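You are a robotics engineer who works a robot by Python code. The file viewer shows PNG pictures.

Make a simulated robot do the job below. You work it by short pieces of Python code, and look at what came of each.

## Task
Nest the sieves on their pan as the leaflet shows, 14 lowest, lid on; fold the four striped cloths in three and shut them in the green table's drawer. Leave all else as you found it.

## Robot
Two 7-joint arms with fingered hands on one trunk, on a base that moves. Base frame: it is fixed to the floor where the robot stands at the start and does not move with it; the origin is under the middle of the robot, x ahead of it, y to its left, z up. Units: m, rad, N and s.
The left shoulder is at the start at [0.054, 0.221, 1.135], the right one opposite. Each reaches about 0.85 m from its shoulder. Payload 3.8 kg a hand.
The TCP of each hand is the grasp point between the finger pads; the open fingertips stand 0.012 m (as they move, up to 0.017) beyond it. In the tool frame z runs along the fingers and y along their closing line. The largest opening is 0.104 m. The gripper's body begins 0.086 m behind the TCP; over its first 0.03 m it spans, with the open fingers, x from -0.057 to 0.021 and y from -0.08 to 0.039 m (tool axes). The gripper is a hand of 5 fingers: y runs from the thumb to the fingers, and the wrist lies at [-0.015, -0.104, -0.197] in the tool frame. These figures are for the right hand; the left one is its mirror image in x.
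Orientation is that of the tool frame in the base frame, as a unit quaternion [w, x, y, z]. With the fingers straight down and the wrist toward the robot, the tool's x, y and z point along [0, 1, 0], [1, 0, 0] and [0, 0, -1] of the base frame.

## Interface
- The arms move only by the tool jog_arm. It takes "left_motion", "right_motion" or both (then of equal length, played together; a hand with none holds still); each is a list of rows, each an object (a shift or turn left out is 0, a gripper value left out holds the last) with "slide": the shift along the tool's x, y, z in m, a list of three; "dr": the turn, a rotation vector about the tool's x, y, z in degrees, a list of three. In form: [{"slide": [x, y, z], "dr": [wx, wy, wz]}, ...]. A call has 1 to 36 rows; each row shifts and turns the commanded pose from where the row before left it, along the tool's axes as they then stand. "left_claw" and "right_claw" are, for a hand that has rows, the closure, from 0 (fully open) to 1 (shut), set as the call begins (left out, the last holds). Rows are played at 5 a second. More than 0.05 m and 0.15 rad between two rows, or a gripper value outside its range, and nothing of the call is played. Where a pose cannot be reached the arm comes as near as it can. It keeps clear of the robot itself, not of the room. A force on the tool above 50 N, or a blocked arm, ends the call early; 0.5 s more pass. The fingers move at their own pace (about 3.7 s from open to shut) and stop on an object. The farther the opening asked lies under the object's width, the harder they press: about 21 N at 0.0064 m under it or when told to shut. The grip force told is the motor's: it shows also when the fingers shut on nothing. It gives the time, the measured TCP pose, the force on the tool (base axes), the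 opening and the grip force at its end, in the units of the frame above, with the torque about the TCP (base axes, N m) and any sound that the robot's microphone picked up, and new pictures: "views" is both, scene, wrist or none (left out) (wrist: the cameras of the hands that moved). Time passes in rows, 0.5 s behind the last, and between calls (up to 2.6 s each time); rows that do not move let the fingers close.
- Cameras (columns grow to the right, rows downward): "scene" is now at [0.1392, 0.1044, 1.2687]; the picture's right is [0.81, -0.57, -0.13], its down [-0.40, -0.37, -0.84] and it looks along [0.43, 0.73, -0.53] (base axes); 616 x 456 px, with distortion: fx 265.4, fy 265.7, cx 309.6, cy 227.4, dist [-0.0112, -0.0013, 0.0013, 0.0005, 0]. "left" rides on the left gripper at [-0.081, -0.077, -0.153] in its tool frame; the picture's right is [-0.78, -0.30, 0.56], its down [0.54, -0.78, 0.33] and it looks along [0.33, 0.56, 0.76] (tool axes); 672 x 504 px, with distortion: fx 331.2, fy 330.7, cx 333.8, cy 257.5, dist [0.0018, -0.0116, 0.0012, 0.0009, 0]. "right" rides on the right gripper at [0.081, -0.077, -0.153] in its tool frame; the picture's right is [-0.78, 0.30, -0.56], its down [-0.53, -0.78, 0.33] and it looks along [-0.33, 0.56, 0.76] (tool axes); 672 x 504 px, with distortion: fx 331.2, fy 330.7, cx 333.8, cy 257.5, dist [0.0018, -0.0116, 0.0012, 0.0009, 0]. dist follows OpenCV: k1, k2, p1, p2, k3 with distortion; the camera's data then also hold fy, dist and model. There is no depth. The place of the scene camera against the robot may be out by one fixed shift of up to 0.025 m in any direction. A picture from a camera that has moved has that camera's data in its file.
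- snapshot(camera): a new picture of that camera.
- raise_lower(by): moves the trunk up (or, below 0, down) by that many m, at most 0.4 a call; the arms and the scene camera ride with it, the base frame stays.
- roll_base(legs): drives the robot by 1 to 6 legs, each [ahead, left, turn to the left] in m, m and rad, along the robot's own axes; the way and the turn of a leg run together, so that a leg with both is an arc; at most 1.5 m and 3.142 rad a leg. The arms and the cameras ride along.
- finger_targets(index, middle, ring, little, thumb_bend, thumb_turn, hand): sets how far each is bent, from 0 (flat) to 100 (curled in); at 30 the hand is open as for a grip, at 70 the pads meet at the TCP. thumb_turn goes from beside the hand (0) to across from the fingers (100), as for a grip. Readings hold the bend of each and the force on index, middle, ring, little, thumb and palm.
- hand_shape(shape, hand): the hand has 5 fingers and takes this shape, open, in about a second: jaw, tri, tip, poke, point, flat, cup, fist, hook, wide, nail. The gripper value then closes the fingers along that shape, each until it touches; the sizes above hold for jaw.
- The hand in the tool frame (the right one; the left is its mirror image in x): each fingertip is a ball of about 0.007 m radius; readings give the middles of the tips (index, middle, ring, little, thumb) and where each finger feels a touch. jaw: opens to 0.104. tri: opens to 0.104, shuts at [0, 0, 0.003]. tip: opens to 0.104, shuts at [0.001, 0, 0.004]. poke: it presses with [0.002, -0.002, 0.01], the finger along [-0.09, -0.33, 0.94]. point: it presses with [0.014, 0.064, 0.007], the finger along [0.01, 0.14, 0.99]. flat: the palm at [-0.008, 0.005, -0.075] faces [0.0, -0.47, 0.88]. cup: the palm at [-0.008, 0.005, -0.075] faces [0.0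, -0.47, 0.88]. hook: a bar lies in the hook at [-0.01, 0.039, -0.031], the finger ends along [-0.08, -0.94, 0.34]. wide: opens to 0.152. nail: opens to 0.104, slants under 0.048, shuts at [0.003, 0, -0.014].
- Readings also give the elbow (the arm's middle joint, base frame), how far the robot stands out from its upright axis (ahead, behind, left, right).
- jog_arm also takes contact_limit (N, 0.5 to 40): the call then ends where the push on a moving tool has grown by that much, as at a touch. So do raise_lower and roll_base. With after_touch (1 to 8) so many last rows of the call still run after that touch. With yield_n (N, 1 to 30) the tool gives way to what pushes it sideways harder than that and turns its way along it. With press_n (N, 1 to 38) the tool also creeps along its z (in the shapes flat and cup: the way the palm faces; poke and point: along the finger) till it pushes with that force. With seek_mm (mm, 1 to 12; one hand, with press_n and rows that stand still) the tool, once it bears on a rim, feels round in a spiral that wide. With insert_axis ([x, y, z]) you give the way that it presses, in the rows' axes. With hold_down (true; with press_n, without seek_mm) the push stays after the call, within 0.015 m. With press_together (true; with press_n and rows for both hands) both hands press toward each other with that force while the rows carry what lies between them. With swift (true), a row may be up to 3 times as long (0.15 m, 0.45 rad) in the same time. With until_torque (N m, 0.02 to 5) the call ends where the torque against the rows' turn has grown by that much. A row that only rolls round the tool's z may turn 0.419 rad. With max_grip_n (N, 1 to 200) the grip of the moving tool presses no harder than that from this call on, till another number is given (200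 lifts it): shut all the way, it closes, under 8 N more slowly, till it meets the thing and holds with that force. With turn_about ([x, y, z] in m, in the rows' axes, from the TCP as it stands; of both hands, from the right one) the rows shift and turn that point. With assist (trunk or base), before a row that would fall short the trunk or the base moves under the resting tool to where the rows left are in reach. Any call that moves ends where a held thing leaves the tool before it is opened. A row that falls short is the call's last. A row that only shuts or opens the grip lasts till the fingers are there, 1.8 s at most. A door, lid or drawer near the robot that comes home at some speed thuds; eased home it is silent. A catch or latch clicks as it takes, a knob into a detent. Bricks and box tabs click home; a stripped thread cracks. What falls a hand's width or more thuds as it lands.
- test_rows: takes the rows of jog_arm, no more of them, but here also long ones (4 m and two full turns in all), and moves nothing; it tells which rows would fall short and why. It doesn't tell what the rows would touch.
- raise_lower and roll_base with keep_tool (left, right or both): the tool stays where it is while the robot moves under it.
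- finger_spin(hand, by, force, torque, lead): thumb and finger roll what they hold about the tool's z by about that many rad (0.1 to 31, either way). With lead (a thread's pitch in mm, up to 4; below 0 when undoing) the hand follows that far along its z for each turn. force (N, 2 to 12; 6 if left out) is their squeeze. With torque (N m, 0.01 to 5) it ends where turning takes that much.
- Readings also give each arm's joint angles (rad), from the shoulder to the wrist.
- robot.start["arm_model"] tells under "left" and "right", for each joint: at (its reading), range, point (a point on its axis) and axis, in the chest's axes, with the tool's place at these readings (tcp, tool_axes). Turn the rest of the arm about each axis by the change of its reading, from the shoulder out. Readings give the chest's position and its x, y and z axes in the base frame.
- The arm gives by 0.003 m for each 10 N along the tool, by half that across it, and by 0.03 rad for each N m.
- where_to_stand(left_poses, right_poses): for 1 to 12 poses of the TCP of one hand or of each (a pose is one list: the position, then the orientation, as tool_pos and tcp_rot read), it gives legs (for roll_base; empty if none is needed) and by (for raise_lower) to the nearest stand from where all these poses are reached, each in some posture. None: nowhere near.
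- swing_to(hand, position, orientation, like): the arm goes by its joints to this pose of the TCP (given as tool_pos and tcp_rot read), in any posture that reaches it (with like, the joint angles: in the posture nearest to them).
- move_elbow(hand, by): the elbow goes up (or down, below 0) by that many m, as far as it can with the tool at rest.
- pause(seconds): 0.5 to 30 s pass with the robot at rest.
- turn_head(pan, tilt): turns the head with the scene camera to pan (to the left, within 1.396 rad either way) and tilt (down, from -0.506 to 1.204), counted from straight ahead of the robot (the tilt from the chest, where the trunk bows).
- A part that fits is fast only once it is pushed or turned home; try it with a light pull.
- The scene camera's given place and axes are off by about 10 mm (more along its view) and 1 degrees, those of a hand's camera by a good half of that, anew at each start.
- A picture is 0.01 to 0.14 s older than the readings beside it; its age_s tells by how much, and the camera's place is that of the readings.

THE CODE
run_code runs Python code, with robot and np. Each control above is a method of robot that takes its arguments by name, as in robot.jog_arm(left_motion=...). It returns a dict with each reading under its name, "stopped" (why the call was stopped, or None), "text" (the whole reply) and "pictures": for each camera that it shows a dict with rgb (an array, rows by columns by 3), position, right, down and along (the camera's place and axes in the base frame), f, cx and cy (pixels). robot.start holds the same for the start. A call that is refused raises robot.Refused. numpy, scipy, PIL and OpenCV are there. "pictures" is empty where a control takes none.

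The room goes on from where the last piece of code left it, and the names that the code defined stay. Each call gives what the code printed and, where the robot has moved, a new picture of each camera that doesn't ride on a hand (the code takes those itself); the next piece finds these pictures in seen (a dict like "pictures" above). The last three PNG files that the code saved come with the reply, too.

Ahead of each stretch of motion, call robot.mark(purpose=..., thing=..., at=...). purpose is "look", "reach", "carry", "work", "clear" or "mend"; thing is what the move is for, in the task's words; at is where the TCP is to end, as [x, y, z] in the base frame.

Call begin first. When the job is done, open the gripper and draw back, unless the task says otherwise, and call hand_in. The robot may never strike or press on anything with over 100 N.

Request:
begin()

```text
The code runs in /workdir/runs/start0.
time_s: 0.0
left_tool_pos: [0.4003, 0.4446, 0.9128]
left_tcp_rot: [-0.002, 0.705, 0.71, -0.002]
left_ft_force: [0.0, 0.0, 0.0]
left_torque: [0.0, 0.0, 0.0]
left_finger_gap: 0.1037
left_finger_force: 0.1
left_shape: jaw
left_bend: [30.0, 30.0, 30.0, 30.0, 30.0, 97.0]
left_finger forces: [0.1, 0.0, 0.0, 0.0, 0.0, 0.0]
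left_fingertips: [[-0.005, 0.0573, 0.0029], [0.0107, 0.0588, 0.0041], [0.0284, 0.0603, 0.0003], [0.0433, 0.057, -0.0192], [0.0, -0.0594, 0.0021]]
left_joint angles: [-0.424, 0.953, 0.817, 2.182, 1.124, -1.325, 0.131]
left_elbow: [-0.012, 0.4721, 0.9968]
right_tool_pos: [0.424, 0.0847, 0.92]
right_tcp_rot: [-0.001, 0.708, 0.707, 0.004]
right_ft_force: [0.0, 0.0, 0.0]
right_torque: [0.0, 0.0, 0.0]
right_finger_gap: 0.1037
right_finger_force: 0.0
right_shape: jaw
right_bend: [30.0, 30.0, 30.0, 30.0, 30.0, 97.0]
right_finger forces: [0.0, 0.0, 0.0, 0.0, 0.0, 0.0]
right_fingertips: [[0.0067, 0.0575, 0.0028], [-0.0106, 0.0586, 0.0043], [-0.0276, 0.0586, 0.0001], [-0.0431, 0.0569, -0.0195], [0.0007, -0.0586, 0.0026]]
right_joint angles: [1.834, 0.222, -1.707, 1.974, -2.157, 1.553, -1.342]
right_elbow: [0.3438, -0.2569, 1.1619]
trunk travel left (down, up): [-0.214, 0.243]
robot x, y, heading: [-0.0008, -0.0028, 0.001]
stands out: [0.5, 0.32, 0.54, 0.32]
chest position: [0.0149, 0.0001, 1.1408]
chest axes: [[0.988, 0.0, -0.1545], [0.0, 1.0, -0.0001], [0.1545, 0.0001, 0.988]]
head pan, tilt: [0.96, 0.475]
at 0 s; pictures: scene
```

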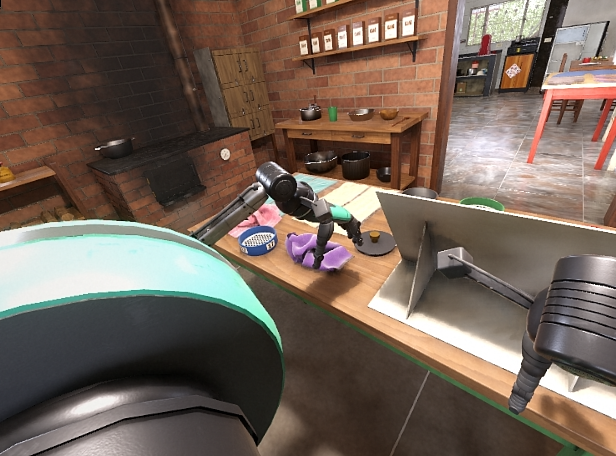

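```python
import numpy as np, cv2
from PIL import Image
print({k:(v if k not in('pictures','text') else None) for k,v in robot.start.items()})
print([m for m in dir(robot) if not m.startswith('_')])
def save(p,name,s=2):
    im=Image.fromarray(p['rgb'])
    if s!=1: im=im.resize((im.width*s,im.height*s),Image.LANCZOS)
    im.save(name)
for c in ['left','right']:
    r=robot.snapshot(camera=c)
    print(r.keys())
    p=r['pictures'][c]
    print({k:v for k,v in p.items() if k!='rgb'})
    save(p,c+'.png')
save(robot.start['pictures']['scene'],'scene.png')
```

```text
{'stopped': None, 'text': None, 'time_s': 0.0, 'left_tool_pos': [0.4003, 0.4446, 0.9128], 'left_tcp_rot': [-0.002, 0.705, 0.71, -0.002], 'left_ft_force': [0.0, 0.0, 0.0], 'left_torque': [0.0, 0.0, 0.0], 'left_finger_gap': 0.1037, 'left_finger_force': 0.1, 'left_shape': 'jaw', 'left_bend': [30.0, 30.0, 30.0, 30.0, 30.0, 97.0], 'left_finger forces': [0.1, 0.0, 0.0, 0.0, 0.0, 0.0], 'left_fingertips': [[-0.005, 0.0573, 0.0029], [0.0107, 0.0588, 0.0041], [0.0284, 0.0603, 0.0003], [0.0433, 0.057, -0.0192], [0.0, -0.0594, 0.0021]], 'left_joint angles': [-0.424, 0.953, 0.817, 2.182, 1.124, -1.325, 0.131], 'left_elbow': [-0.012, 0.4721, 0.9968], 'right_tool_pos': [0.424, 0.0847, 0.92], 'right_tcp_rot': [-0.001, 0.708, 0.707, 0.004], 'right_ft_force': [0.0, 0.0, 0.0], 'right_torque': [0.0, 0.0, 0.0], 'right_finger_gap': 0.1037, 'right_finger_force': 0.0, 'right_shape': 'jaw', 'right_bend': [30.0, 30.0, 30.0, 30.0, 30.0, 97.0], 'right_finger forces': [0.0, 0.0, 0.0, 0.0, 0.0, 0.0], 'right_fingertips': [[0.0067, 0.0575, 0.0028], [-0.0106, 0.0586, 0.0043], [-0.0276, 0.0586, 0.0001], [-0.0431, 0.0569, -0.0195], [0.0007, -0.0586, 0.0026]], 'right_joint angles': [1.834, 0.222, -1.707, 1.974, -2.157, 1.553, -1.342], 'right_elbow':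 [0.3438, -0.2569, 1.1619], 'trunk travel left (down, up)': [-0.214, 0.243], 'robot x, y, heading': [-0.0008, -0.0028, 0.001], 'stands out': [0.5, 0.32, 0.54, 0.32], 'chest position': [0.0149, 0.0001, 1.1408], 'chest axes': [[0.988, 0.0, -0.1545], [0.0, 1.0, -0.0001], [0.1545, 0.0001, 0.988]], 'head pan, tilt': [0.96, 0.475], 'pictures': None, 'arm_model': {'left': {'at': [-0.42342, 0.95295, 0.81594, 2.18096, 1.12469, -1.3254, 0.13125], 'range': [[-1.15192, 2.96706], [-0.40143, 2.56563], [-2.56563, 2.56563], [0.03491, 2.51327], [-2.86234, 2.86234], [-2.00713, 2.00713], [-3.00197, 3.00197]], 'point': [[0.0397, 0.1519, 0.0002], [0.0397, 0.221, 0.0003], [0.0189, 0.2924, -0.046], [-0.0041, 0.4715, -0.1463], [0.0939, 0.4857, -0.1005], [0.2831, 0.4586, 0.0145], [0.3223, 0.4589, -0.0241]], 'axis': [[0.0, -1.0, -0.0001], [0.9118, 0.0001, -0.4107], [0.2379, -0.8152, 0.5281], [0.4348, -0.3968, -0.8084], [-0.8482, 0.1212, -0.5157], [-0.0854, -0.992, -0.0927], [-0.7132, -0.0041, 0.701]], 'slides': [False, False, False, False, False, False, False], 'tcp': [0.4156, 0.4444, -0.1652], 'tool_axes': [[-0.0064, 1.0, -0.0007], [0.989, 0.0064, 0.1477], [0.1477, 0.0003, -0.989]]}, 'right': {'at': [1.83434, 0.22253, -1.70623, 1.97432, -2.15705, 1.55352, -1.34286], 'range': [[-1.15192, 2.96706], [-0.40143, 2.56563], [-2.56563, 2.56563], [0.03491, 2.51327], [-2.86234, 2.86234], [-2.00713, 2.00713], [-3.00197, 3.00197]], 'point': [[0.0397, -0.1522, 0.0002], [0.0397, -0.2212, 0.0002], [0.1222, -0.2406, 0.0225], [0.322, -0.2571, 0.0723], [0.3354, -0.1495, 0.0608], [0.3035, 0.0681, 0.0235], [0.3432, 0.0683, -0.0146]], 'axis': [[0.0, -1.0, -0.0001], [0.2607, 0.0001, -0.9654], [0.9416, -0.2207, 0.2543], [-0.2296, 0.1316, 0.9643], [-0.1432, 0.9755, -0.1672], [-0.6749, -0.2198, -0.7044], [0.7213, 0.0049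, -0.6926]], 'slides': [False, False, False, False, False, False, False], 'tcp': [0.438, 0.0844, -0.1545], 'tool_axes': [[0.0008, 1.0, 0.0079], [0.9872, -0.0021, 0.1592], [0.1592, 0.0077, -0.9872]]}}}
['Refused', 'start']
dict_keys(['stopped', 'text', 'taken', 'pictures'])
{'position': array([0.3256, 0.3621, 1.0658]), 'right': array([-0.2952, -0.778 , -0.5546]), 'down': array([-0.7818,  0.5303, -0.3279]), 'along': array([ 0.5492,  0.3368, -0.7648]), 'f': 331.2, 'cx': 333.8, 'cy': 257.5, 'fy': 330.7, 'dist': array([ 0.0018, -0.0116,  0.0012,  0.0009,  0.    ]), 'model': 'radial', 'age_s': 0.042}
dict_keys(['stopped', 'text', 'taken', 'pictures'])
{'position': array([0.3468, 0.1644, 1.073 ]), 'right': array([ 0.2907, -0.7807,  0.553 ]), 'down': array([-0.7766, -0.5302, -0.3402]), 'along': array([ 0.5589, -0.3306, -0.7605]), 'f': 331.2, 'cx': 333.8, 'cy': 257.5, 'fy': 330.7, 'dist': array([ 0.0018, -0.0116,  0.0012,  0.0009,  0.    ]), 'model': 'radial', 'age_s': 0.039}
at 0 s; pictures: left.png, right.png, scene.png
```

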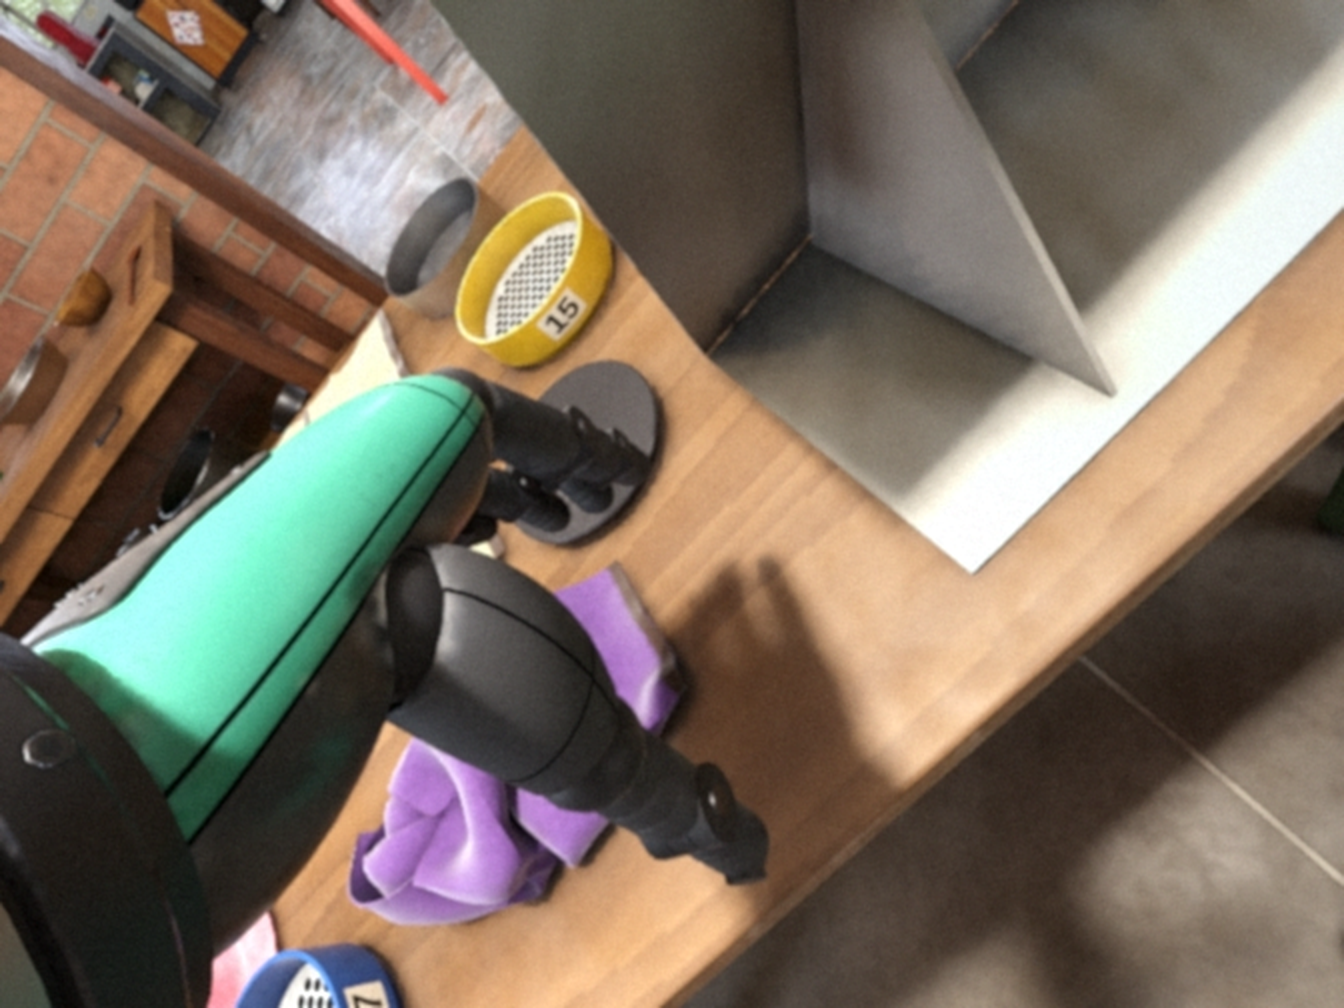

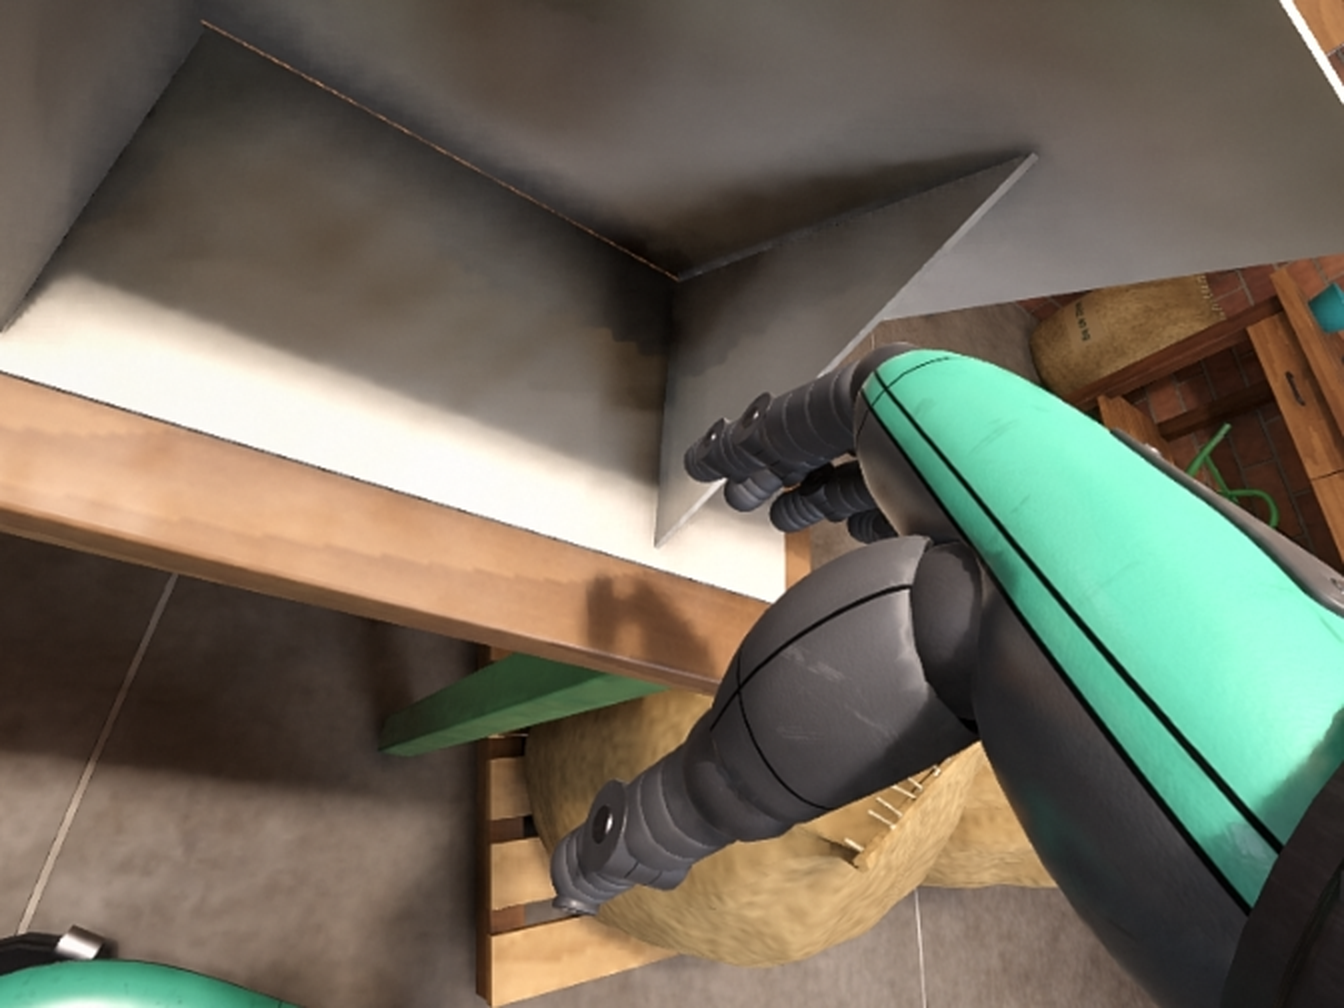

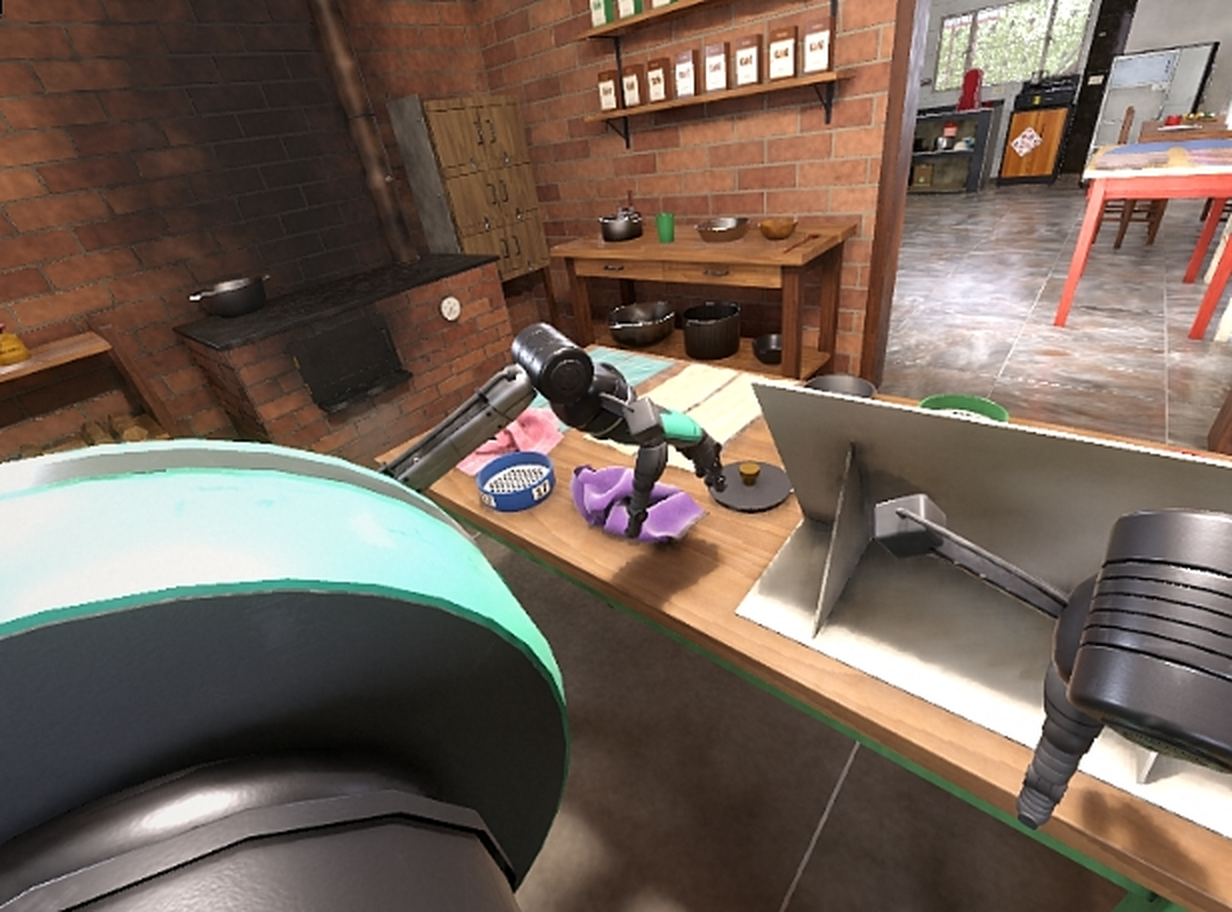

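```python
from scipy.spatial.transform import Rotation as R
import pickle, os
PICS={}
def keep(p,name,s=2):
    PICS[name]=p
    save(p,name+'.png',s)
    with open(name+'.pkl','wb') as f: pickle.dump(p,f)
def ray(p,u,v):
    K=np.array([[p['f'],0,p['cx']],[0,p.get('fy',p['f']),p['cy']],[0,0,1.]])
    x,y=cv2.undistortPoints(np.array([[[u,v]]],float),K,np.array(p['dist'],float))[0,0]
    d=x*np.array(p['right'])+y*np.array(p['down'])+np.array(p['along'])
    return np.array(p['position'],float),d/np.linalg.norm(d)
def onz(p,u,v,z):
    o,d=ray(p,u,v); return o+d*(z-o[2])/d[2]
def proj(p,X):
    X=np.atleast_2d(np.array(X,float))-np.array(p['position'])
    c=np.stack([X@p['right'],X@p['down'],X@p['along']],1)
    K=np.array([[p['f'],0,p['cx']],[0,p.get('fy',p['f']),p['cy']],[0,0,1.]])
    uv,_=cv2.projectPoints(c,np.zeros(3),np.zeros(3),K,np.array(p['dist'],float))
    return uv[:,0]
def tri(obs):
    A=np.zeros((3,3));b=np.zeros(3);rs=[]
    for p,u,v in obs:
        o,d=ray(p,u,v);M=np.eye(3)-np.outer(d,d);A+=M;b+=M@o;rs.append((o,M))
    X=np.linalg.solve(A,b)
    return X,[round(float(np.linalg.norm(M@(X-o))),4) for o,M in rs]
np.set_printoptions(precision=4,suppress=True)
keep(robot.start['pictures']['scene'],'s0')
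keep(robot.snapshot(camera='left')['pictures']['left'],'l0')
keep(robot.snapshot(camera='right')['pictures']['right'],'r0')
robot.mark(purpose='look',thing='green table and the room',at=[0.424,0.085,0.92])
r=robot.turn_head(pan=0.1,tilt=0.45); keep(r['pictures']['scene'],'s1')
r=robot.turn_head(pan=-0.9,tilt=0.45); keep(r['pictures']['scene'],'s2')
print(r['text'])
```

```text
time_s: 3.2
left_tool_pos: [0.4002, 0.4446, 0.9128]
left_tcp_rot: [-0.002, 0.705, 0.71, -0.002]
left_ft_force: [0.0, 0.0, 0.1]
left_torque: [0.0, 0.01, 0.0]
left_finger_gap: 0.1037
left_finger_force: 0.1
left_shape: jaw
left_bend: [30.0, 30.0, 30.0, 30.0, 30.0, 97.0]
left_finger forces: [0.0, 0.0, 0.1, 0.0, 0.1, 0.1]
left_fingertips: [[-0.005, 0.0573, 0.0029], [0.0107, 0.0588, 0.0041], [0.0284, 0.0603, 0.0003], [0.0433, 0.057, -0.0192], [0.0, -0.0594, 0.0021]]
left_joint angles: [-0.424, 0.953, 0.817, 2.182, 1.124, -1.325, 0.131]
left_elbow: [-0.012, 0.4721, 0.9968]
right_tool_pos: [0.424, 0.0847, 0.92]
right_tcp_rot: [-0.001, 0.708, 0.707, 0.004]
right_ft_force: [0.0, 0.0, 0.0]
right_torque: [0.0, 0.0, 0.0]
right_finger_gap: 0.1037
right_finger_force: 0.0
right_shape: jaw
right_bend: [30.0, 30.0, 30.0, 30.0, 30.0, 97.0]
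right_finger forces: [0.0, 0.0, 0.1, 0.0, 0.1, 0.0]
right_fingertips: [[0.0067, 0.0575, 0.0028], [-0.0106, 0.0586, 0.0043], [-0.0276, 0.0586, 0.0001], [-0.0431, 0.0569, -0.0195], [0.0007, -0.0586, 0.0026]]
right_joint angles: [1.834, 0.222, -1.707, 1.974, -2.157, 1.553, -1.342]
right_elbow: [0.3438, -0.2569, 1.1619]
trunk travel left (down, up): [-0.214, 0.243]
robot x, y, heading: [-0.0008, -0.0028, 0.001]
stands out: [0.5, 0.32, 0.54, 0.32]
chest position: [0.0149, 0.0002, 1.1408]
chest axes: [[0.988, 0.0, -0.1545], [0.0, 1.0, -0.0001], [0.1545, 0.0001, 0.988]]
head pan, tilt: [-0.899, 0.449]
at 3 s; pictures: scene, r0.png, s1.png, s2.png
```

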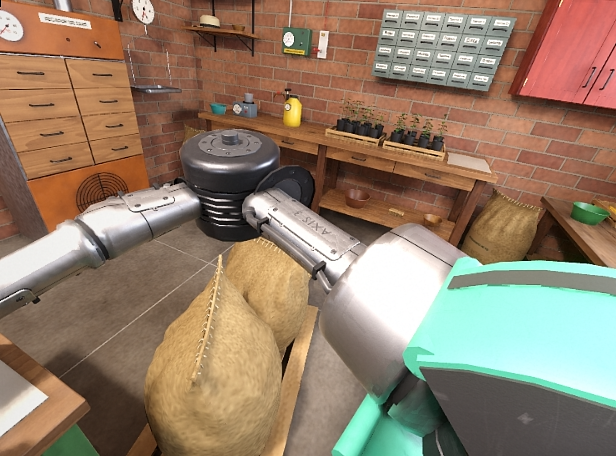

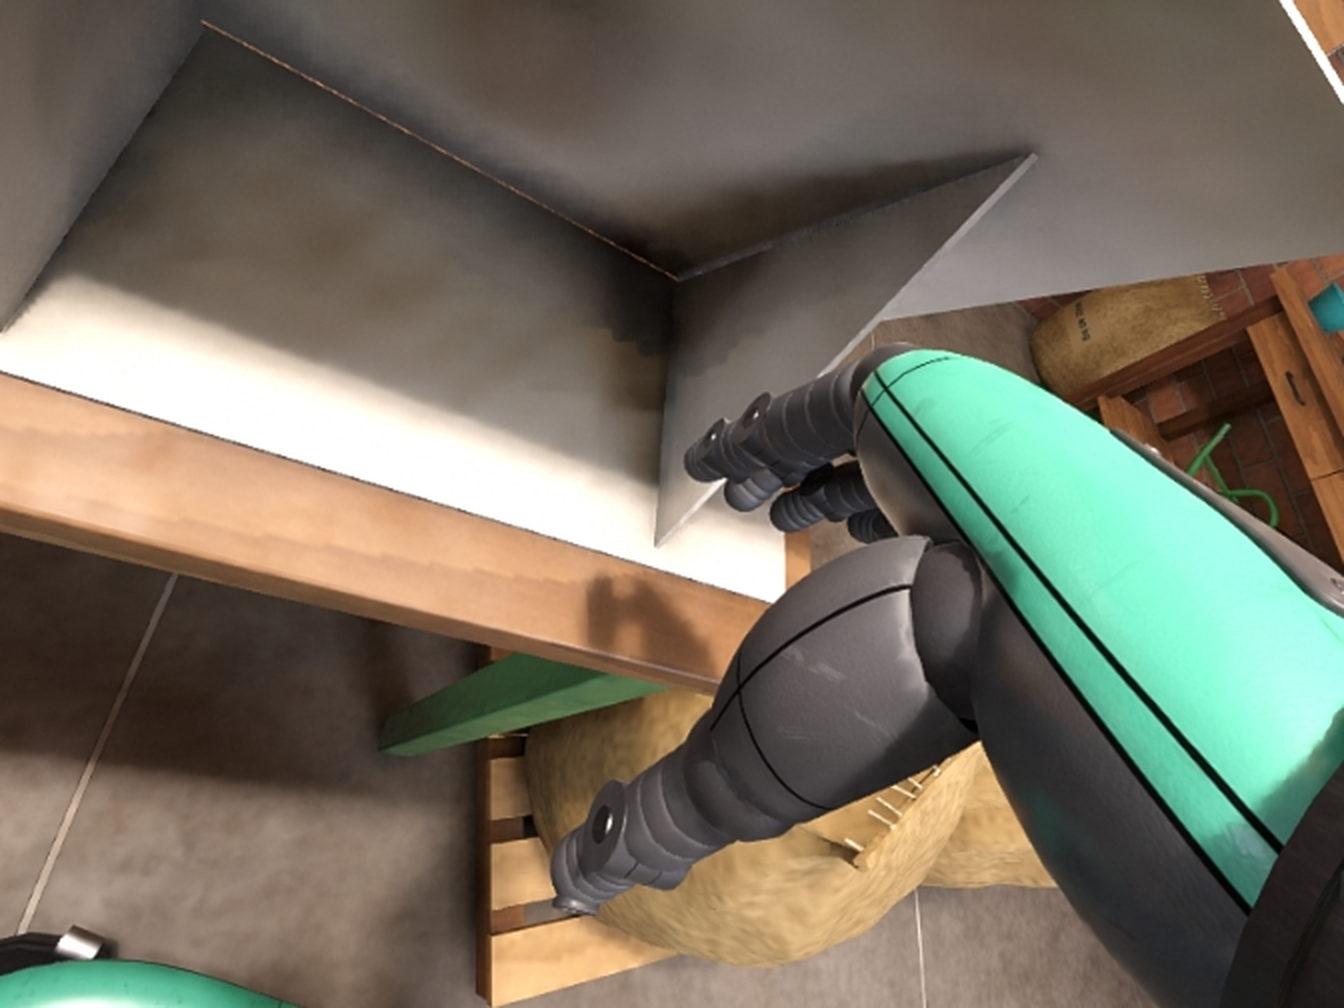

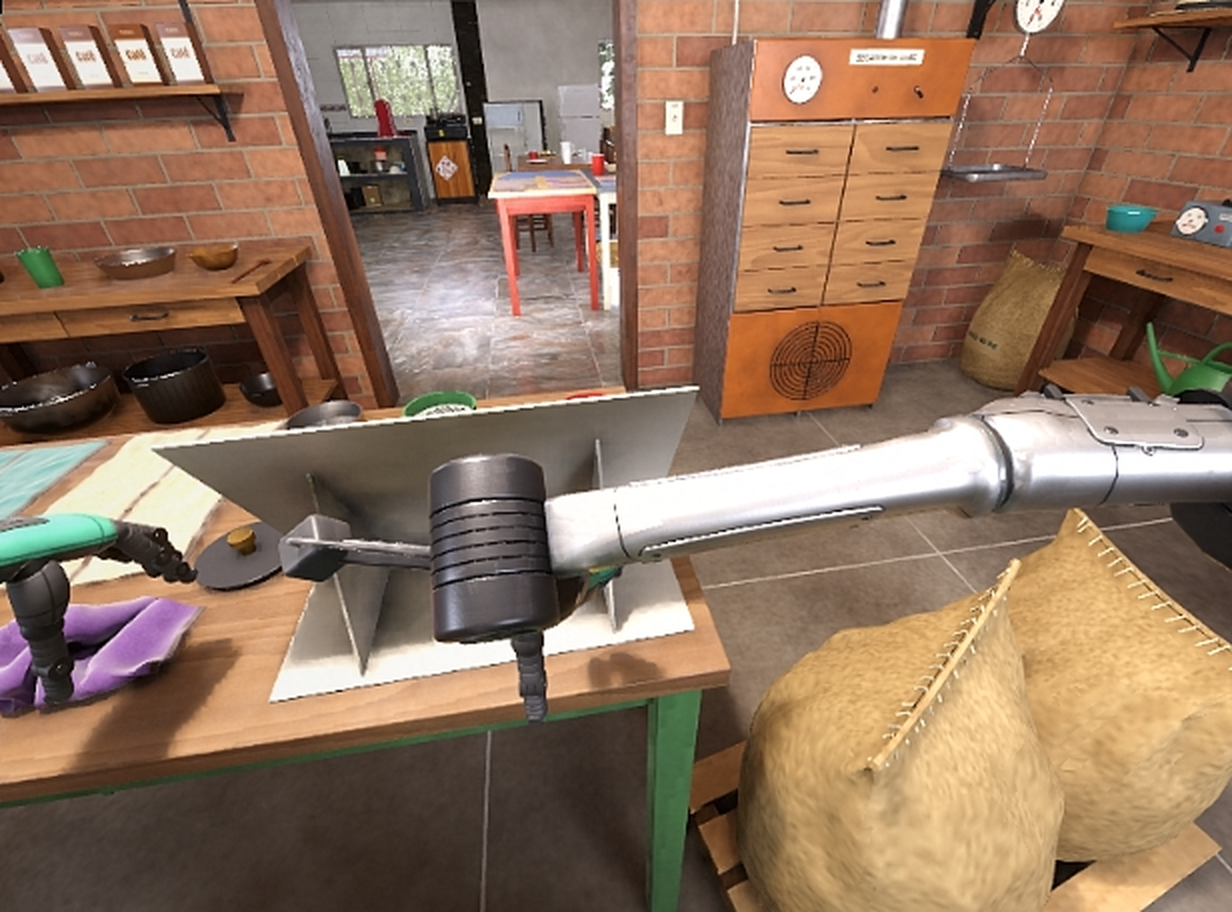

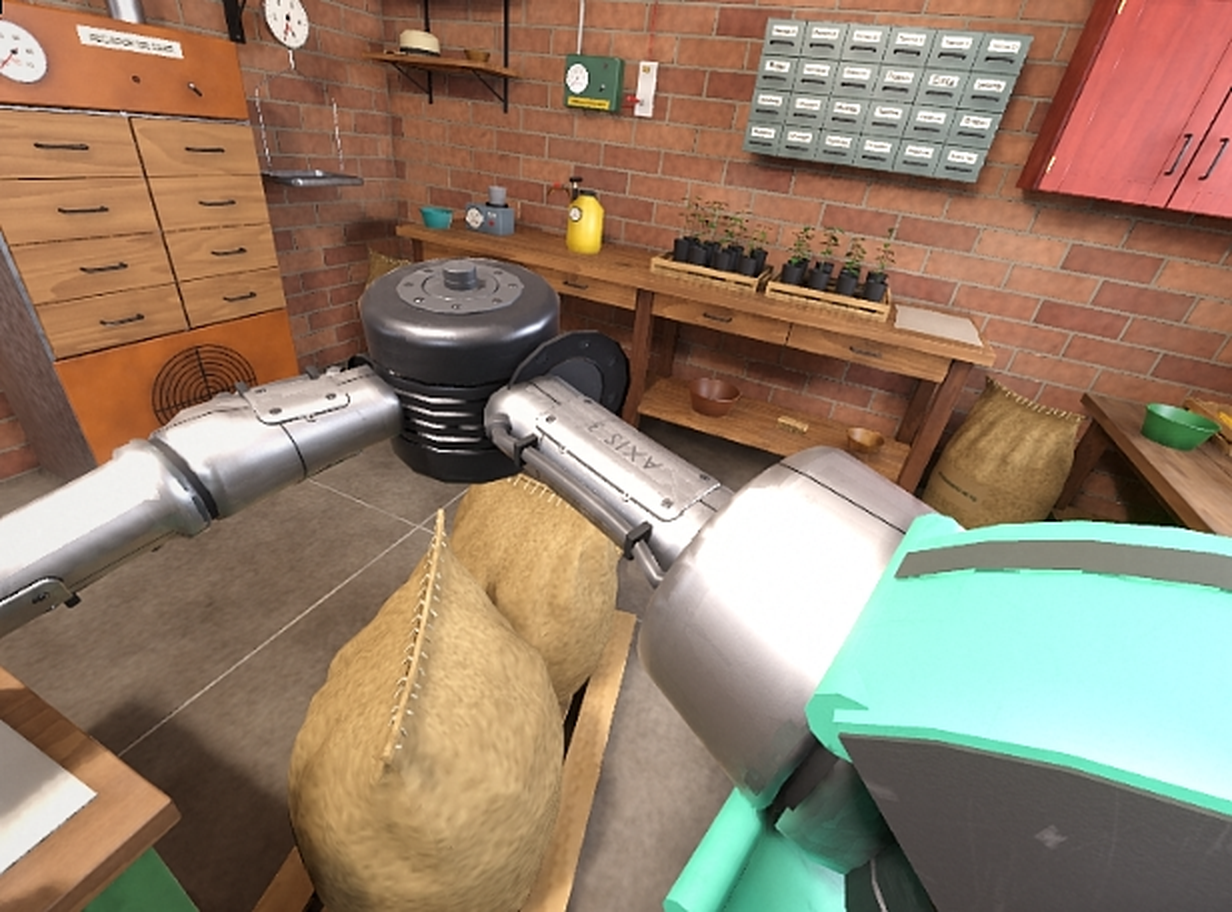

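```python
P=PICS
def T2(*obs): return tri([(P[n],u/2,v/2) for n,u,v in obs])
def Z2(n,u,v,z): return onz(P[n],u/2,v/2,z)
for n in ['s0','s1','s2']: print(n,{k:v for k,v in P[n].items() if k!='rgb'})
print('base corner L',T2(('s0',737,611),('l0',975,572),('s1',272,700)))
print('rib tip',T2(('s0',815,636),('l0',1114,394),('s1',362,673),('r0',3,332)))
print('rib tip R',T2(('s1',615,628),('r0',657,545),('s0',1143,783)))
print('top L',T2(('s0',753,384),('s1',153,449)))
for z in [0.76,0.78]:
  for n,u,v in [('s1',729,672),('s2',170,800),('s1',622,387),('s0',590,346),('s0',380,458),('s1',0,775),('s0',515,480),('s0',640,505),('s0',750,485)]:
    print(z,n,u,v,Z2(n,u,v,z))
for n,u,v in [('s1',720,422),('s1',868,408),('s1',398,400),('s1',640,392),('s1',1215,858),('s2',635,615),('s2',625,428),('s0',790,400),('s0',565,340),('s0',495,380),('s0',280,470),('s1',698,825),('s1',700,765)]:
    print(n,u,v,Z2(n,u,v,0))
```

```text
s0 {'position': array([0.1392, 0.1044, 1.2687]), 'right': array([ 0.8097, -0.573 , -0.1266]), 'down': array([-0.396 , -0.3744, -0.8385]), 'along': array([ 0.4331,  0.7291, -0.53  ]), 'f': 265.4, 'cx': 309.6, 'cy': 227.4, 'fy': 265.7, 'dist': array([-0.0112, -0.0013,  0.0013,  0.0005,  0.    ]), 'model': 'radial', 'age_s': 0.04}
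s1 {'position': array([0.1935, 0.0129, 1.2635]), 'right': array([ 0.0986, -0.995 , -0.0153]), 'down': array([-0.5659, -0.0434, -0.8233]), 'along': array([ 0.8185,  0.0898, -0.5674]), 'f': 265.4, 'cx': 309.6, 'cy': 227.4, 'fy': 265.7, 'dist': array([-0.0112, -0.0013,  0.0013,  0.0005,  0.    ]), 'model': 'radial', 'age_s': 0.042}
s2 {'position': array([ 0.1465, -0.1   ,  1.2709]), 'right': array([-0.7727, -0.6231,  0.1209]), 'down': array([-0.4063,  0.3393, -0.8484]), 'along': array([ 0.4876, -0.7047, -0.5153]), 'f': 265.4, 'cx': 309.6, 'cy': 227.4, 'fy': 265.7, 'dist': array([-0.0112, -0.0013,  0.0013,  0.0005,  0.    ]), 'model': 'radial', 'age_s': 0.044}
base corner L (array([0.4164, 0.3674, 0.8185]), [0.0107, 0.009, 0.0143])
rib tip (array([0.449 , 0.2957, 0.8178]), [0.0113, 0.0089, 0.0129, 0.0034])
rib tip R (array([0.5085, 0.0637, 0.8359]), [0.0111, 0.0053, 0.0121])
top L (array([0.5462, 0.4785, 1.0034]), [0.0001, 0.0001])
0.76 s1 729 672 [ 0.5307 -0.0614  0.76  ]
0.76 s2 170 800 [ 0.5304 -0.0768  0.76  ]
0.76 s1 622 387 [1.1641 0.111  0.76  ]
0.76 s0 590 346 [0.8197 1.3177 0.76  ]
0.76 s0 380 458 [0.2082 1.1545 0.76  ]
0.76 s1 0 775 [0.3617 0.6108 0.76  ]
0.76 s0 515 480 [0.3775 0.8736 0.76  ]
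0.76 s0 640 505 [0.4932 0.6604 0.76  ]
0.76 s0 750 485 [0.6491 0.5779 0.76  ]
0.78 s1 729 672 [ 0.5173 -0.0585  0.78  ]
0.78 s2 170 800 [ 0.5153 -0.0777  0.78  ]
0.78 s1 622 387 [1.1255 0.1071 0.78  ]
0.78 s0 590 346 [0.7929 1.27   0.78  ]
0.78 s0 380 458 [0.2055 1.1132 0.78  ]
0.78 s1 0 775 [0.355  0.5871 0.78  ]
0.78 s0 515 480 [0.3682 0.8434 0.78  ]
0.78 s0 640 505 [0.4793 0.6386 0.78  ]
0.78 s0 750 485 [0.629  0.5592 0.78  ]
s1 720 422 [ 2.3151 -0.2219  0.    ]
s1 868 408 [ 2.4979 -0.9284  0.    ]
s1 398 400 [2.414  1.3681 0.    ]
s1 640 392 [2.5809 0.1631 0.    ]
s1 1215 858 [ 0.7037 -1.1098  0.    ]
s2 635 615 [ 0.7131 -1.1283  0.    ]
s2 625 428 [ 1.4942 -2.0653  0.    ]
s0 790 400 [2.0652 1.633  0.    ]
s0 565 340 [1.7873 3.3884 0.    ]
s0 495 380 [1.1328 3.1469 0.    ]
s0 280 470 [-0.1254  3.0239  0.    ]
s1 698 825 [ 0.6765 -0.0849  0.    ]
s1 700 765 [ 0.7976 -0.092   0.    ]
at 3 s; pictures: none, as the robot has not moved
```

```python
r=robot.turn_head(pan=1.39,tilt=0.25); keep(r['pictures']['scene'],'s3')
```

```text
at 6 s; pictures: scene, s3.png
```

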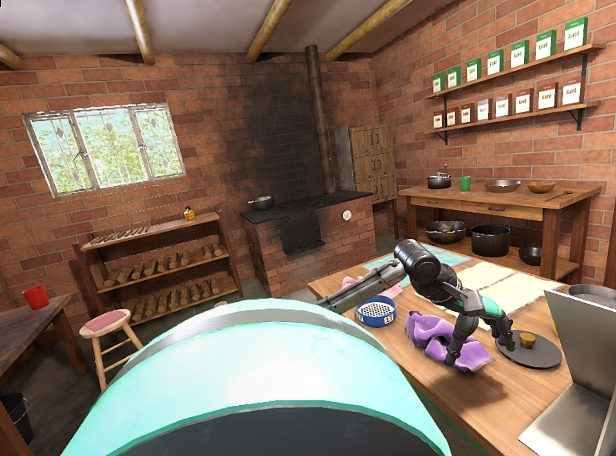

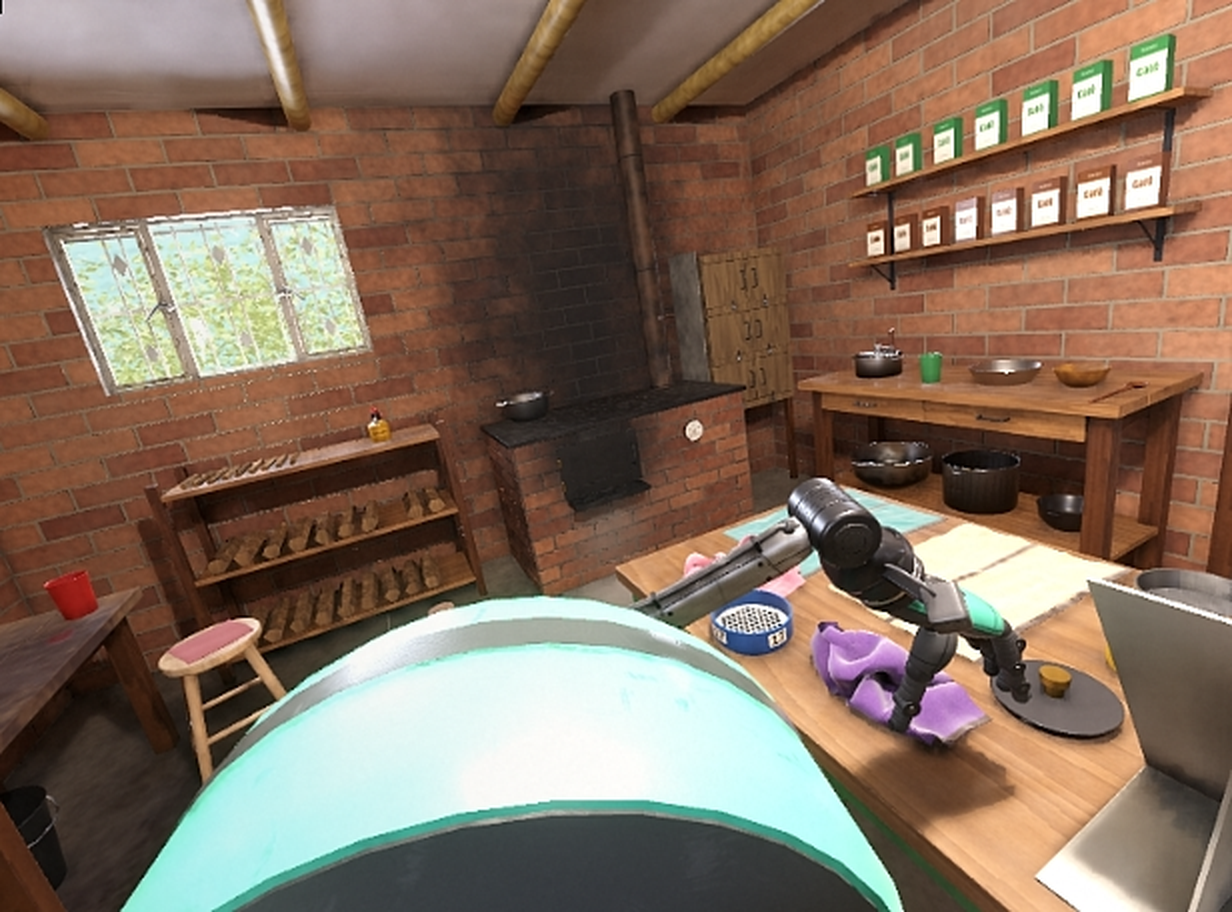

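```python
print(P['s3']['position'])
for n,u,v,z in [('s3',210,645,0.5),('s3',210,645,0.65),('s3',440,606,0.45),('s3',440,606,0.6),('s3',440,606,0.2),('s3',545,592,0),('s3',755,520,0),('s3',485,597,0),('s3',165,750,0),('s3',140,590,0.78),('s3',617,568,0.82),('s3',800,385,0.85),('s3',1118,408,0.85),('s3',1200,375,0.85)]:
    print(n,u,v,Z2(n,u,v,z))
print(T2(('s0',380,458),('s3',617,568)))
def crop(n,box,s=4,name='crop.png'):
    im=Image.fromarray(P[n]['rgb']).crop(box); im=im.resize((im.width*s,im.height*s),Image.BICUBIC); im.save(name)
crop('s3',(150,250,450,380),4)
```

```text
[0.0951 0.1303 1.3051]
s3 210 645 [-1.0291  1.7623  0.5   ]
s3 210 645 [-0.8197  1.4583  0.65  ]
s3 440 606 [-0.3407  1.7748  0.45  ]
s3 440 606 [-0.2643  1.4863  0.6   ]
s3 440 606 [-0.4681  2.2556  0.2   ]
s3 545 592 [-0.0424  2.5389  0.    ]
s3 755 520 [1.1907 2.8098 0.    ]
s3 485 597 [-0.3442  2.6274  0.    ]
s3 165 750 [-1.4902  2.014   0.    ]
s3 140 590 [-1.0264  1.6017  0.78  ]
s3 617 568 [0.1857 1.0541 0.82  ]
s3 800 385 [1.2203 2.2488 0.85  ]
s3 1118 408 [1.5743 1.2385 0.85  ]
s3 1200 375 [2.0186 1.3545 0.85  ]
(array([0.2243, 1.4282, 0.6255]), [0.0026, 0.0026])
at 6 s; pictures: crop.png
```

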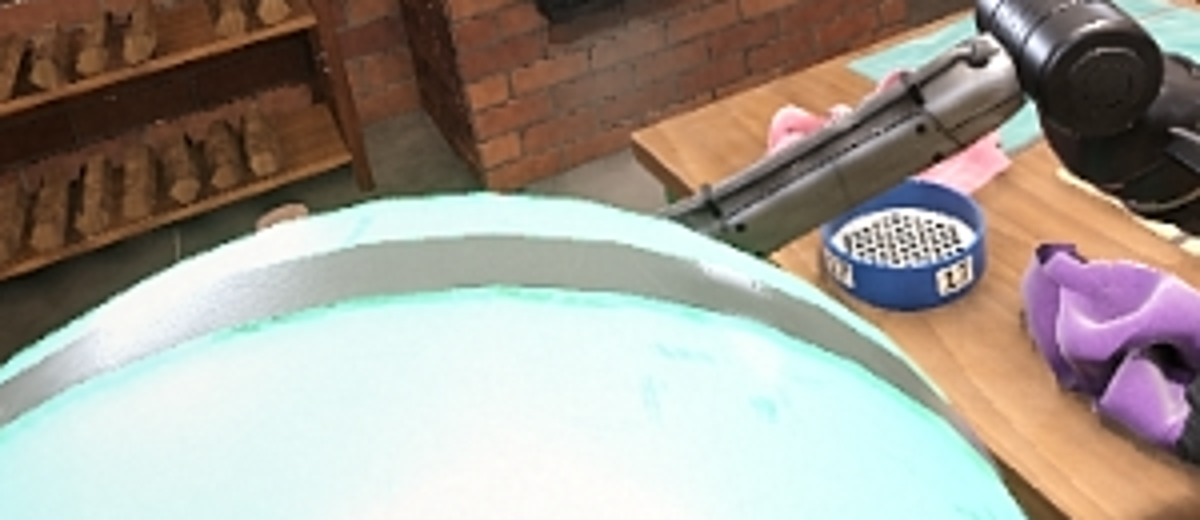

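```python
def brief(r,h=None):
    ks=['stopped','time_s','robot x, y, heading','head pan, tilt']
    print({k:r.get(k) for k in ks})
    for s in (['left','right'] if h is None else [h]):
        print(s,r[s+'_tool_pos'],r[s+'_tcp_rot'],'F',r[s+'_ft_force'],'T',r[s+'_torque'],'gap',r[s+'_finger_gap'],'ff',r[s+'_finger_force'],r[s+'_finger forces'])
    known=('time_s','left_','right_','trunk','robot x','stands','chest','head')
    for l in r['text'].split('\n'):
        if not l.startswith(known): print('  >>',l)
robot.mark(purpose='reach',thing='front of the green table',at=[-0.25,0.55,1.1])
r=robot.raise_lower(by=0.2); brief(r); print(r['chest position'],r['chest axes'],r['stands out'])
r=robot.turn_head(pan=0.0,tilt=0.55)
r=robot.roll_base(legs=[[-0.08,0.22,1.6]]); brief(r); keep(r['pictures']['scene'],'s4')
```

```text
{'stopped': None, 'time_s': 8.8, 'robot x, y, heading': [-0.0008, -0.0028, 0.001], 'head pan, tilt': [1.391, 0.25]}
left [0.4007, 0.4448, 1.1116] [0.0, 0.706, 0.708, -0.003] F [0.0, 0.3, 0.1] T [-0.03, -0.01, -0.02] gap 0.1037 ff 0.1 [0.0, 0.1, 0.0, 0.1, 0.0, 0.0]
right [0.4237, 0.0843, 1.1191] [-0.001, 0.708, 0.707, 0.003] F [-0.1, 0.3, 0.0] T [-0.04, -0.01, -0.01] gap 0.1037 ff 0.1 [0.0, 0.0, 0.1, 0.0, 0.0, 0.0]
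[-0.0278, 0.0001, 1.3442] [[1.0, 0.0, -0.0061], [0.0, 1.0, -0.0002], [0.0061, 0.0002, 1.0]] [0.5, 0.32, 0.52, 0.31]
{'stopped': None, 'time_s': 15.2, 'robot x, y, heading': [-0.1971, 0.0894, 1.598], 'head pan, tilt': [0.002, 0.548]}
left [-0.6515, 0.4784, 1.1132] [0.0, -0.017, 1.0, -0.005] F [-0.1, 0.2, 0.0] T [-0.03, -0.01, -0.01] gap 0.1037 ff 0.1 [0.1, 0.1, 0.0, 0.0, 0.0, 0.0]
right [-0.2923, 0.5134, 1.1201] [-0.003, -0.015, 1.0, 0.001] F [-0.3, -0.1, -0.1] T [0.03, -0.03, -0.01] gap 0.1037 ff 0.1 [0.0, 0.0, 0.0, 0.1, 0.1, 0.0]
  >> cut short: leg 1
at 15 s; pictures: scene, s4.png
```

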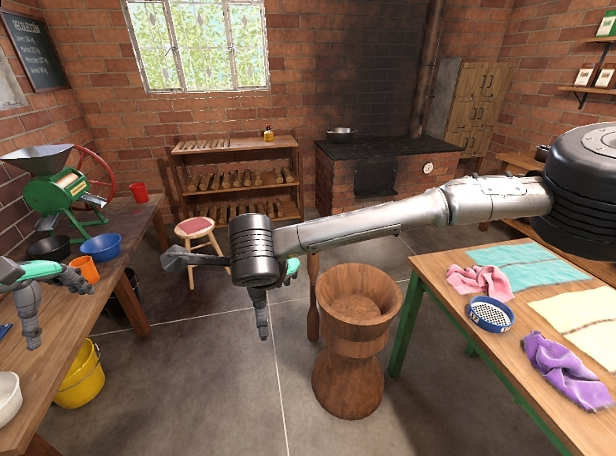

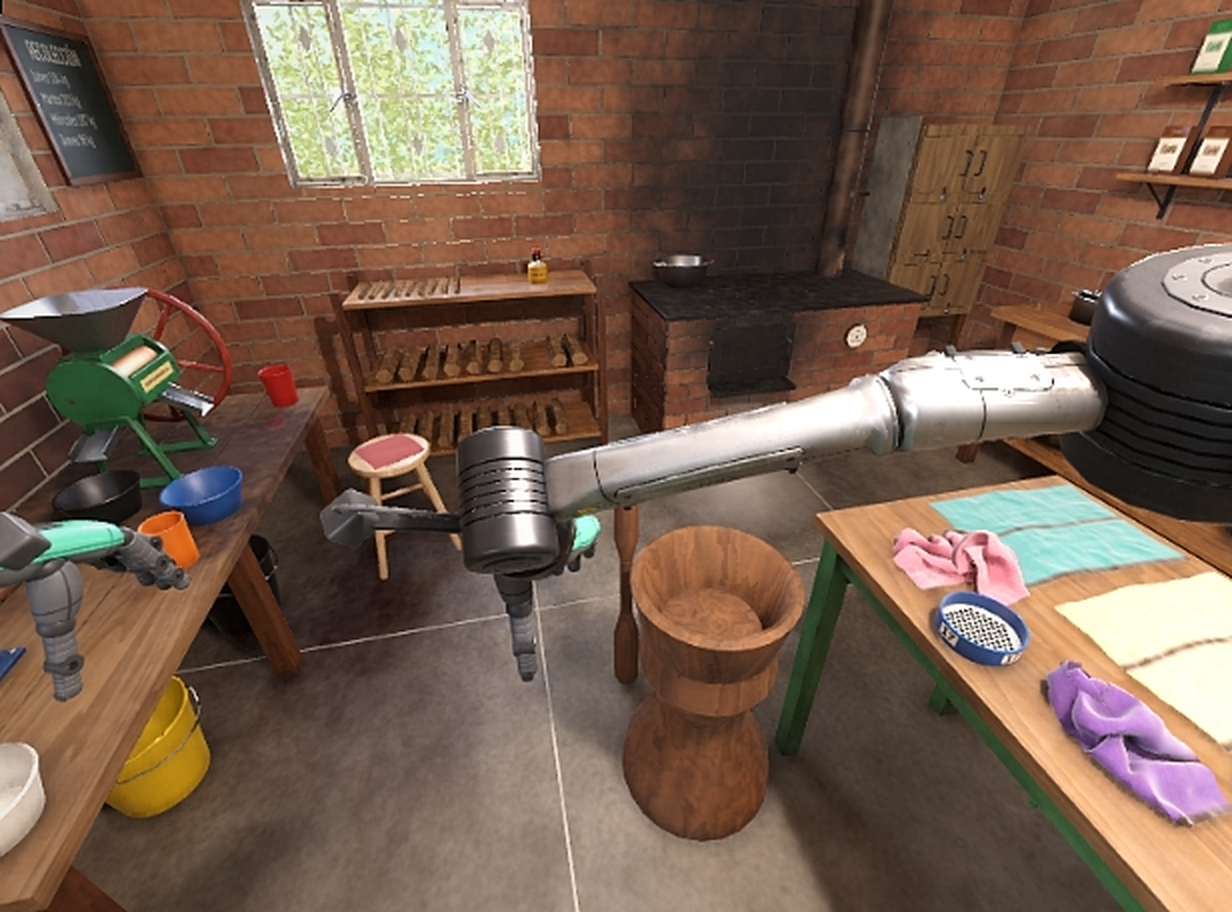

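```python
print(r['text'])
print(P['s4']['position'])
for n,u,v,z in [('s4',695,838,0),('s4',625,765,0),('s4',768,775,0),('s4',626,683,0),('s4',788,755,0),('s4',818,515,0.82),('s4',1060,476,0.82),('s4',290,678,0),('s4',160,815,0),('s4',210,765,0),('s4',383,578,0),('s4',460,548,0),('s4',330,388,0.78),('s4',245,540,0.78),('s4',45,905,0.78),('s4',45,905,0.85),('s4',635,590,0.7),('s4',803,590,0.7),('s4',660,440,0),('s4',965,462,0)]:
    print(n,u,v,z,Z2(n,u,v,z))
print(T2(('s0',380,458),('s3',617,568),('s4',818,515)))
print(T2(('s0',590,346),('s4',1060,476)))
print('bench far corner',T2(('s3',800,385),('s4',992,312),('s0',551,250)))
print('pestle',T2(('s3',440,603),('s4',627,508)))
```

```text
time_s: 15.2
left_tool_pos: [-0.6515, 0.4784, 1.1132]
left_tcp_rot: [0.0, -0.017, 1.0, -0.005]
left_ft_force: [-0.1, 0.2, 0.0]
left_torque: [-0.03, -0.01, -0.01]
left_finger_gap: 0.1037
left_finger_force: 0.1
left_shape: jaw
left_bend: [30.0, 30.0, 30.0, 30.0, 30.0, 97.0]
left_finger forces: [0.1, 0.1, 0.0, 0.0, 0.0, 0.0]
left_fingertips: [[-0.005, 0.0573, 0.0029], [0.0107, 0.0588, 0.0041], [0.0284, 0.0603, 0.0003], [0.0433, 0.057, -0.0192], [0.0, -0.0594, 0.0021]]
left_joint angles: [-0.206, 0.887, 0.543, 2.051, 0.986, -1.429, 0.072]
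left_elbow: [-0.652, 0.0782, 1.17]
right_tool_pos: [-0.2923, 0.5134, 1.1201]
right_tcp_rot: [-0.003, -0.015, 1.0, 0.001]
right_ft_force: [-0.3, -0.1, -0.1]
right_torque: [0.03, -0.03, -0.01]
right_finger_gap: 0.1037
right_finger_force: 0.1
right_shape: jaw
right_bend: [30.0, 30.0, 30.0, 30.0, 30.0, 97.0]
right_finger forces: [0.0, 0.0, 0.0, 0.1, 0.1, 0.0]
right_fingertips: [[0.0067, 0.0575, 0.0028], [-0.0106, 0.0586, 0.0043], [-0.0276, 0.0586, 0.0001], [-0.0431, 0.0569, -0.0195], [0.0007, -0.0586, 0.0026]]
right_joint angles: [1.768, 0.202, -1.813, 1.843, -2.1, 1.391, -1.393]
right_elbow: [0.0471, 0.399, 1.3928]
trunk travel left (down, up): [-0.414, 0.043]
robot x, y, heading: [-0.1971, 0.0894, 1.598]
stands out: [0.5, 0.36, 0.52, 0.31]
chest position: [-0.1942, 0.0639, 1.3443]
chest axes: [[-0.0303, 0.9995, -0.0058], [-0.9995, -0.0303, 0.0004], [0.0002, 0.0058, 1.0]]
head pan, tilt: [0.002, 0.548]
cut short: leg 1
[-0.199   0.2188  1.4795]
s4 695 838 0 [-0.0334  0.8332  0.    ]
s4 625 765 0 [-0.2088  1.0037  0.    ]
s4 768 775 0 [0.1761 0.9889 0.    ]
s4 626 683 0 [-0.2112  1.2553  0.    ]
s4 788 755 0 [0.2426 1.0445 0.    ]
s4 818 515 0.82 [0.1712 1.0688 0.82  ]
s4 1060 476 0.82 [0.7546 1.2269 0.82  ]
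s4 290 678 0 [-1.2766  1.2363  0.    ]
s4 160 815 0 [-1.3916  0.8338  0.    ]
s4 210 765 0 [-1.3477  0.9618  0.    ]
s4 383 578 0 [-1.1592  1.6788  0.    ]
s4 460 548 0 [-0.9099  1.8585  0.    ]
s4 330 388 0.78 [-1.1632  1.7232  0.78  ]
s4 245 540 0.78 [-0.9741  1.0034  0.78  ]
s4 45 905 0.78 [-0.8216  0.4175  0.78  ]
s4 45 905 0.85 [-0.7593  0.3976  0.85  ]
s4 635 590 0.7 [-0.1919  0.9718  0.7   ]
s4 803 590 0.7 [0.1405 0.9821 0.7   ]
s4 660 440 0 [-0.0539  2.772   0.    ]
s4 965 462 0 [1.5267 2.5967 0.    ]
(array([0.2   , 1.1346, 0.7722]), [0.0073, 0.0079, 0.0027])
(array([0.7999, 1.2775, 0.7819]), [0.0057, 0.0057])
bench far corner (array([1.4893, 2.7575, 0.7398]), [0.0015, 0.0002, 0.0017])
pestle (array([-0.202 ,  1.2107,  0.736 ]), [0.0166, 0.0166])
at 15 s; pictures: none, as the robot has not moved
```

```python
robot.mark(purpose='look',thing='floor and own base',at=[-0.29,0.51,1.12])
r=robot.turn_head(pan=0.0,tilt=1.2); keep(r['pictures']['scene'],'s5')
print('bench corner',T2(('s3',140,590),('s4',330,388)))
print('stool',T2(('s3',210,642),('s4',391,452)))
def nt(X): return np.array([0.966*X[0]+0.259*X[1],-0.259*X[0]+0.966*X[1]])
for n,u,v,z in [('s2',905,490,0),('s2',960,525,0),('s2',1085,395,0.78),('s2',1232,535,0.78),('s2',635,615,0.14),('r0',492,1003,0.14),('r0',478,655,0.14)]:
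    print(n,u,v,z,nt(Z2(n,u,v,z)))
```

```text
bench corner (array([-1.4095,  2.1059,  0.6011]), [0.0012, 0.0012])
stool (array([-1.0936,  1.8596,  0.4615]), [0.0011, 0.0011])
s2 905 490 0 [-0.4409 -2.6341]
s2 960 525 0 [-0.6634 -2.4679]
s2 1085 395 0.78 [-0.6423 -2.048 ]
s2 1232 535 0.78 [-0.6889 -1.3203]
s2 635 615 0.14 [ 0.3657 -1.1491]
r0 492 1003 0.14 [ 0.1988 -0.3118]
r0 478 655 0.14 [ 0.6074 -0.2064]
at 17 s; pictures: scene, s5.png
```

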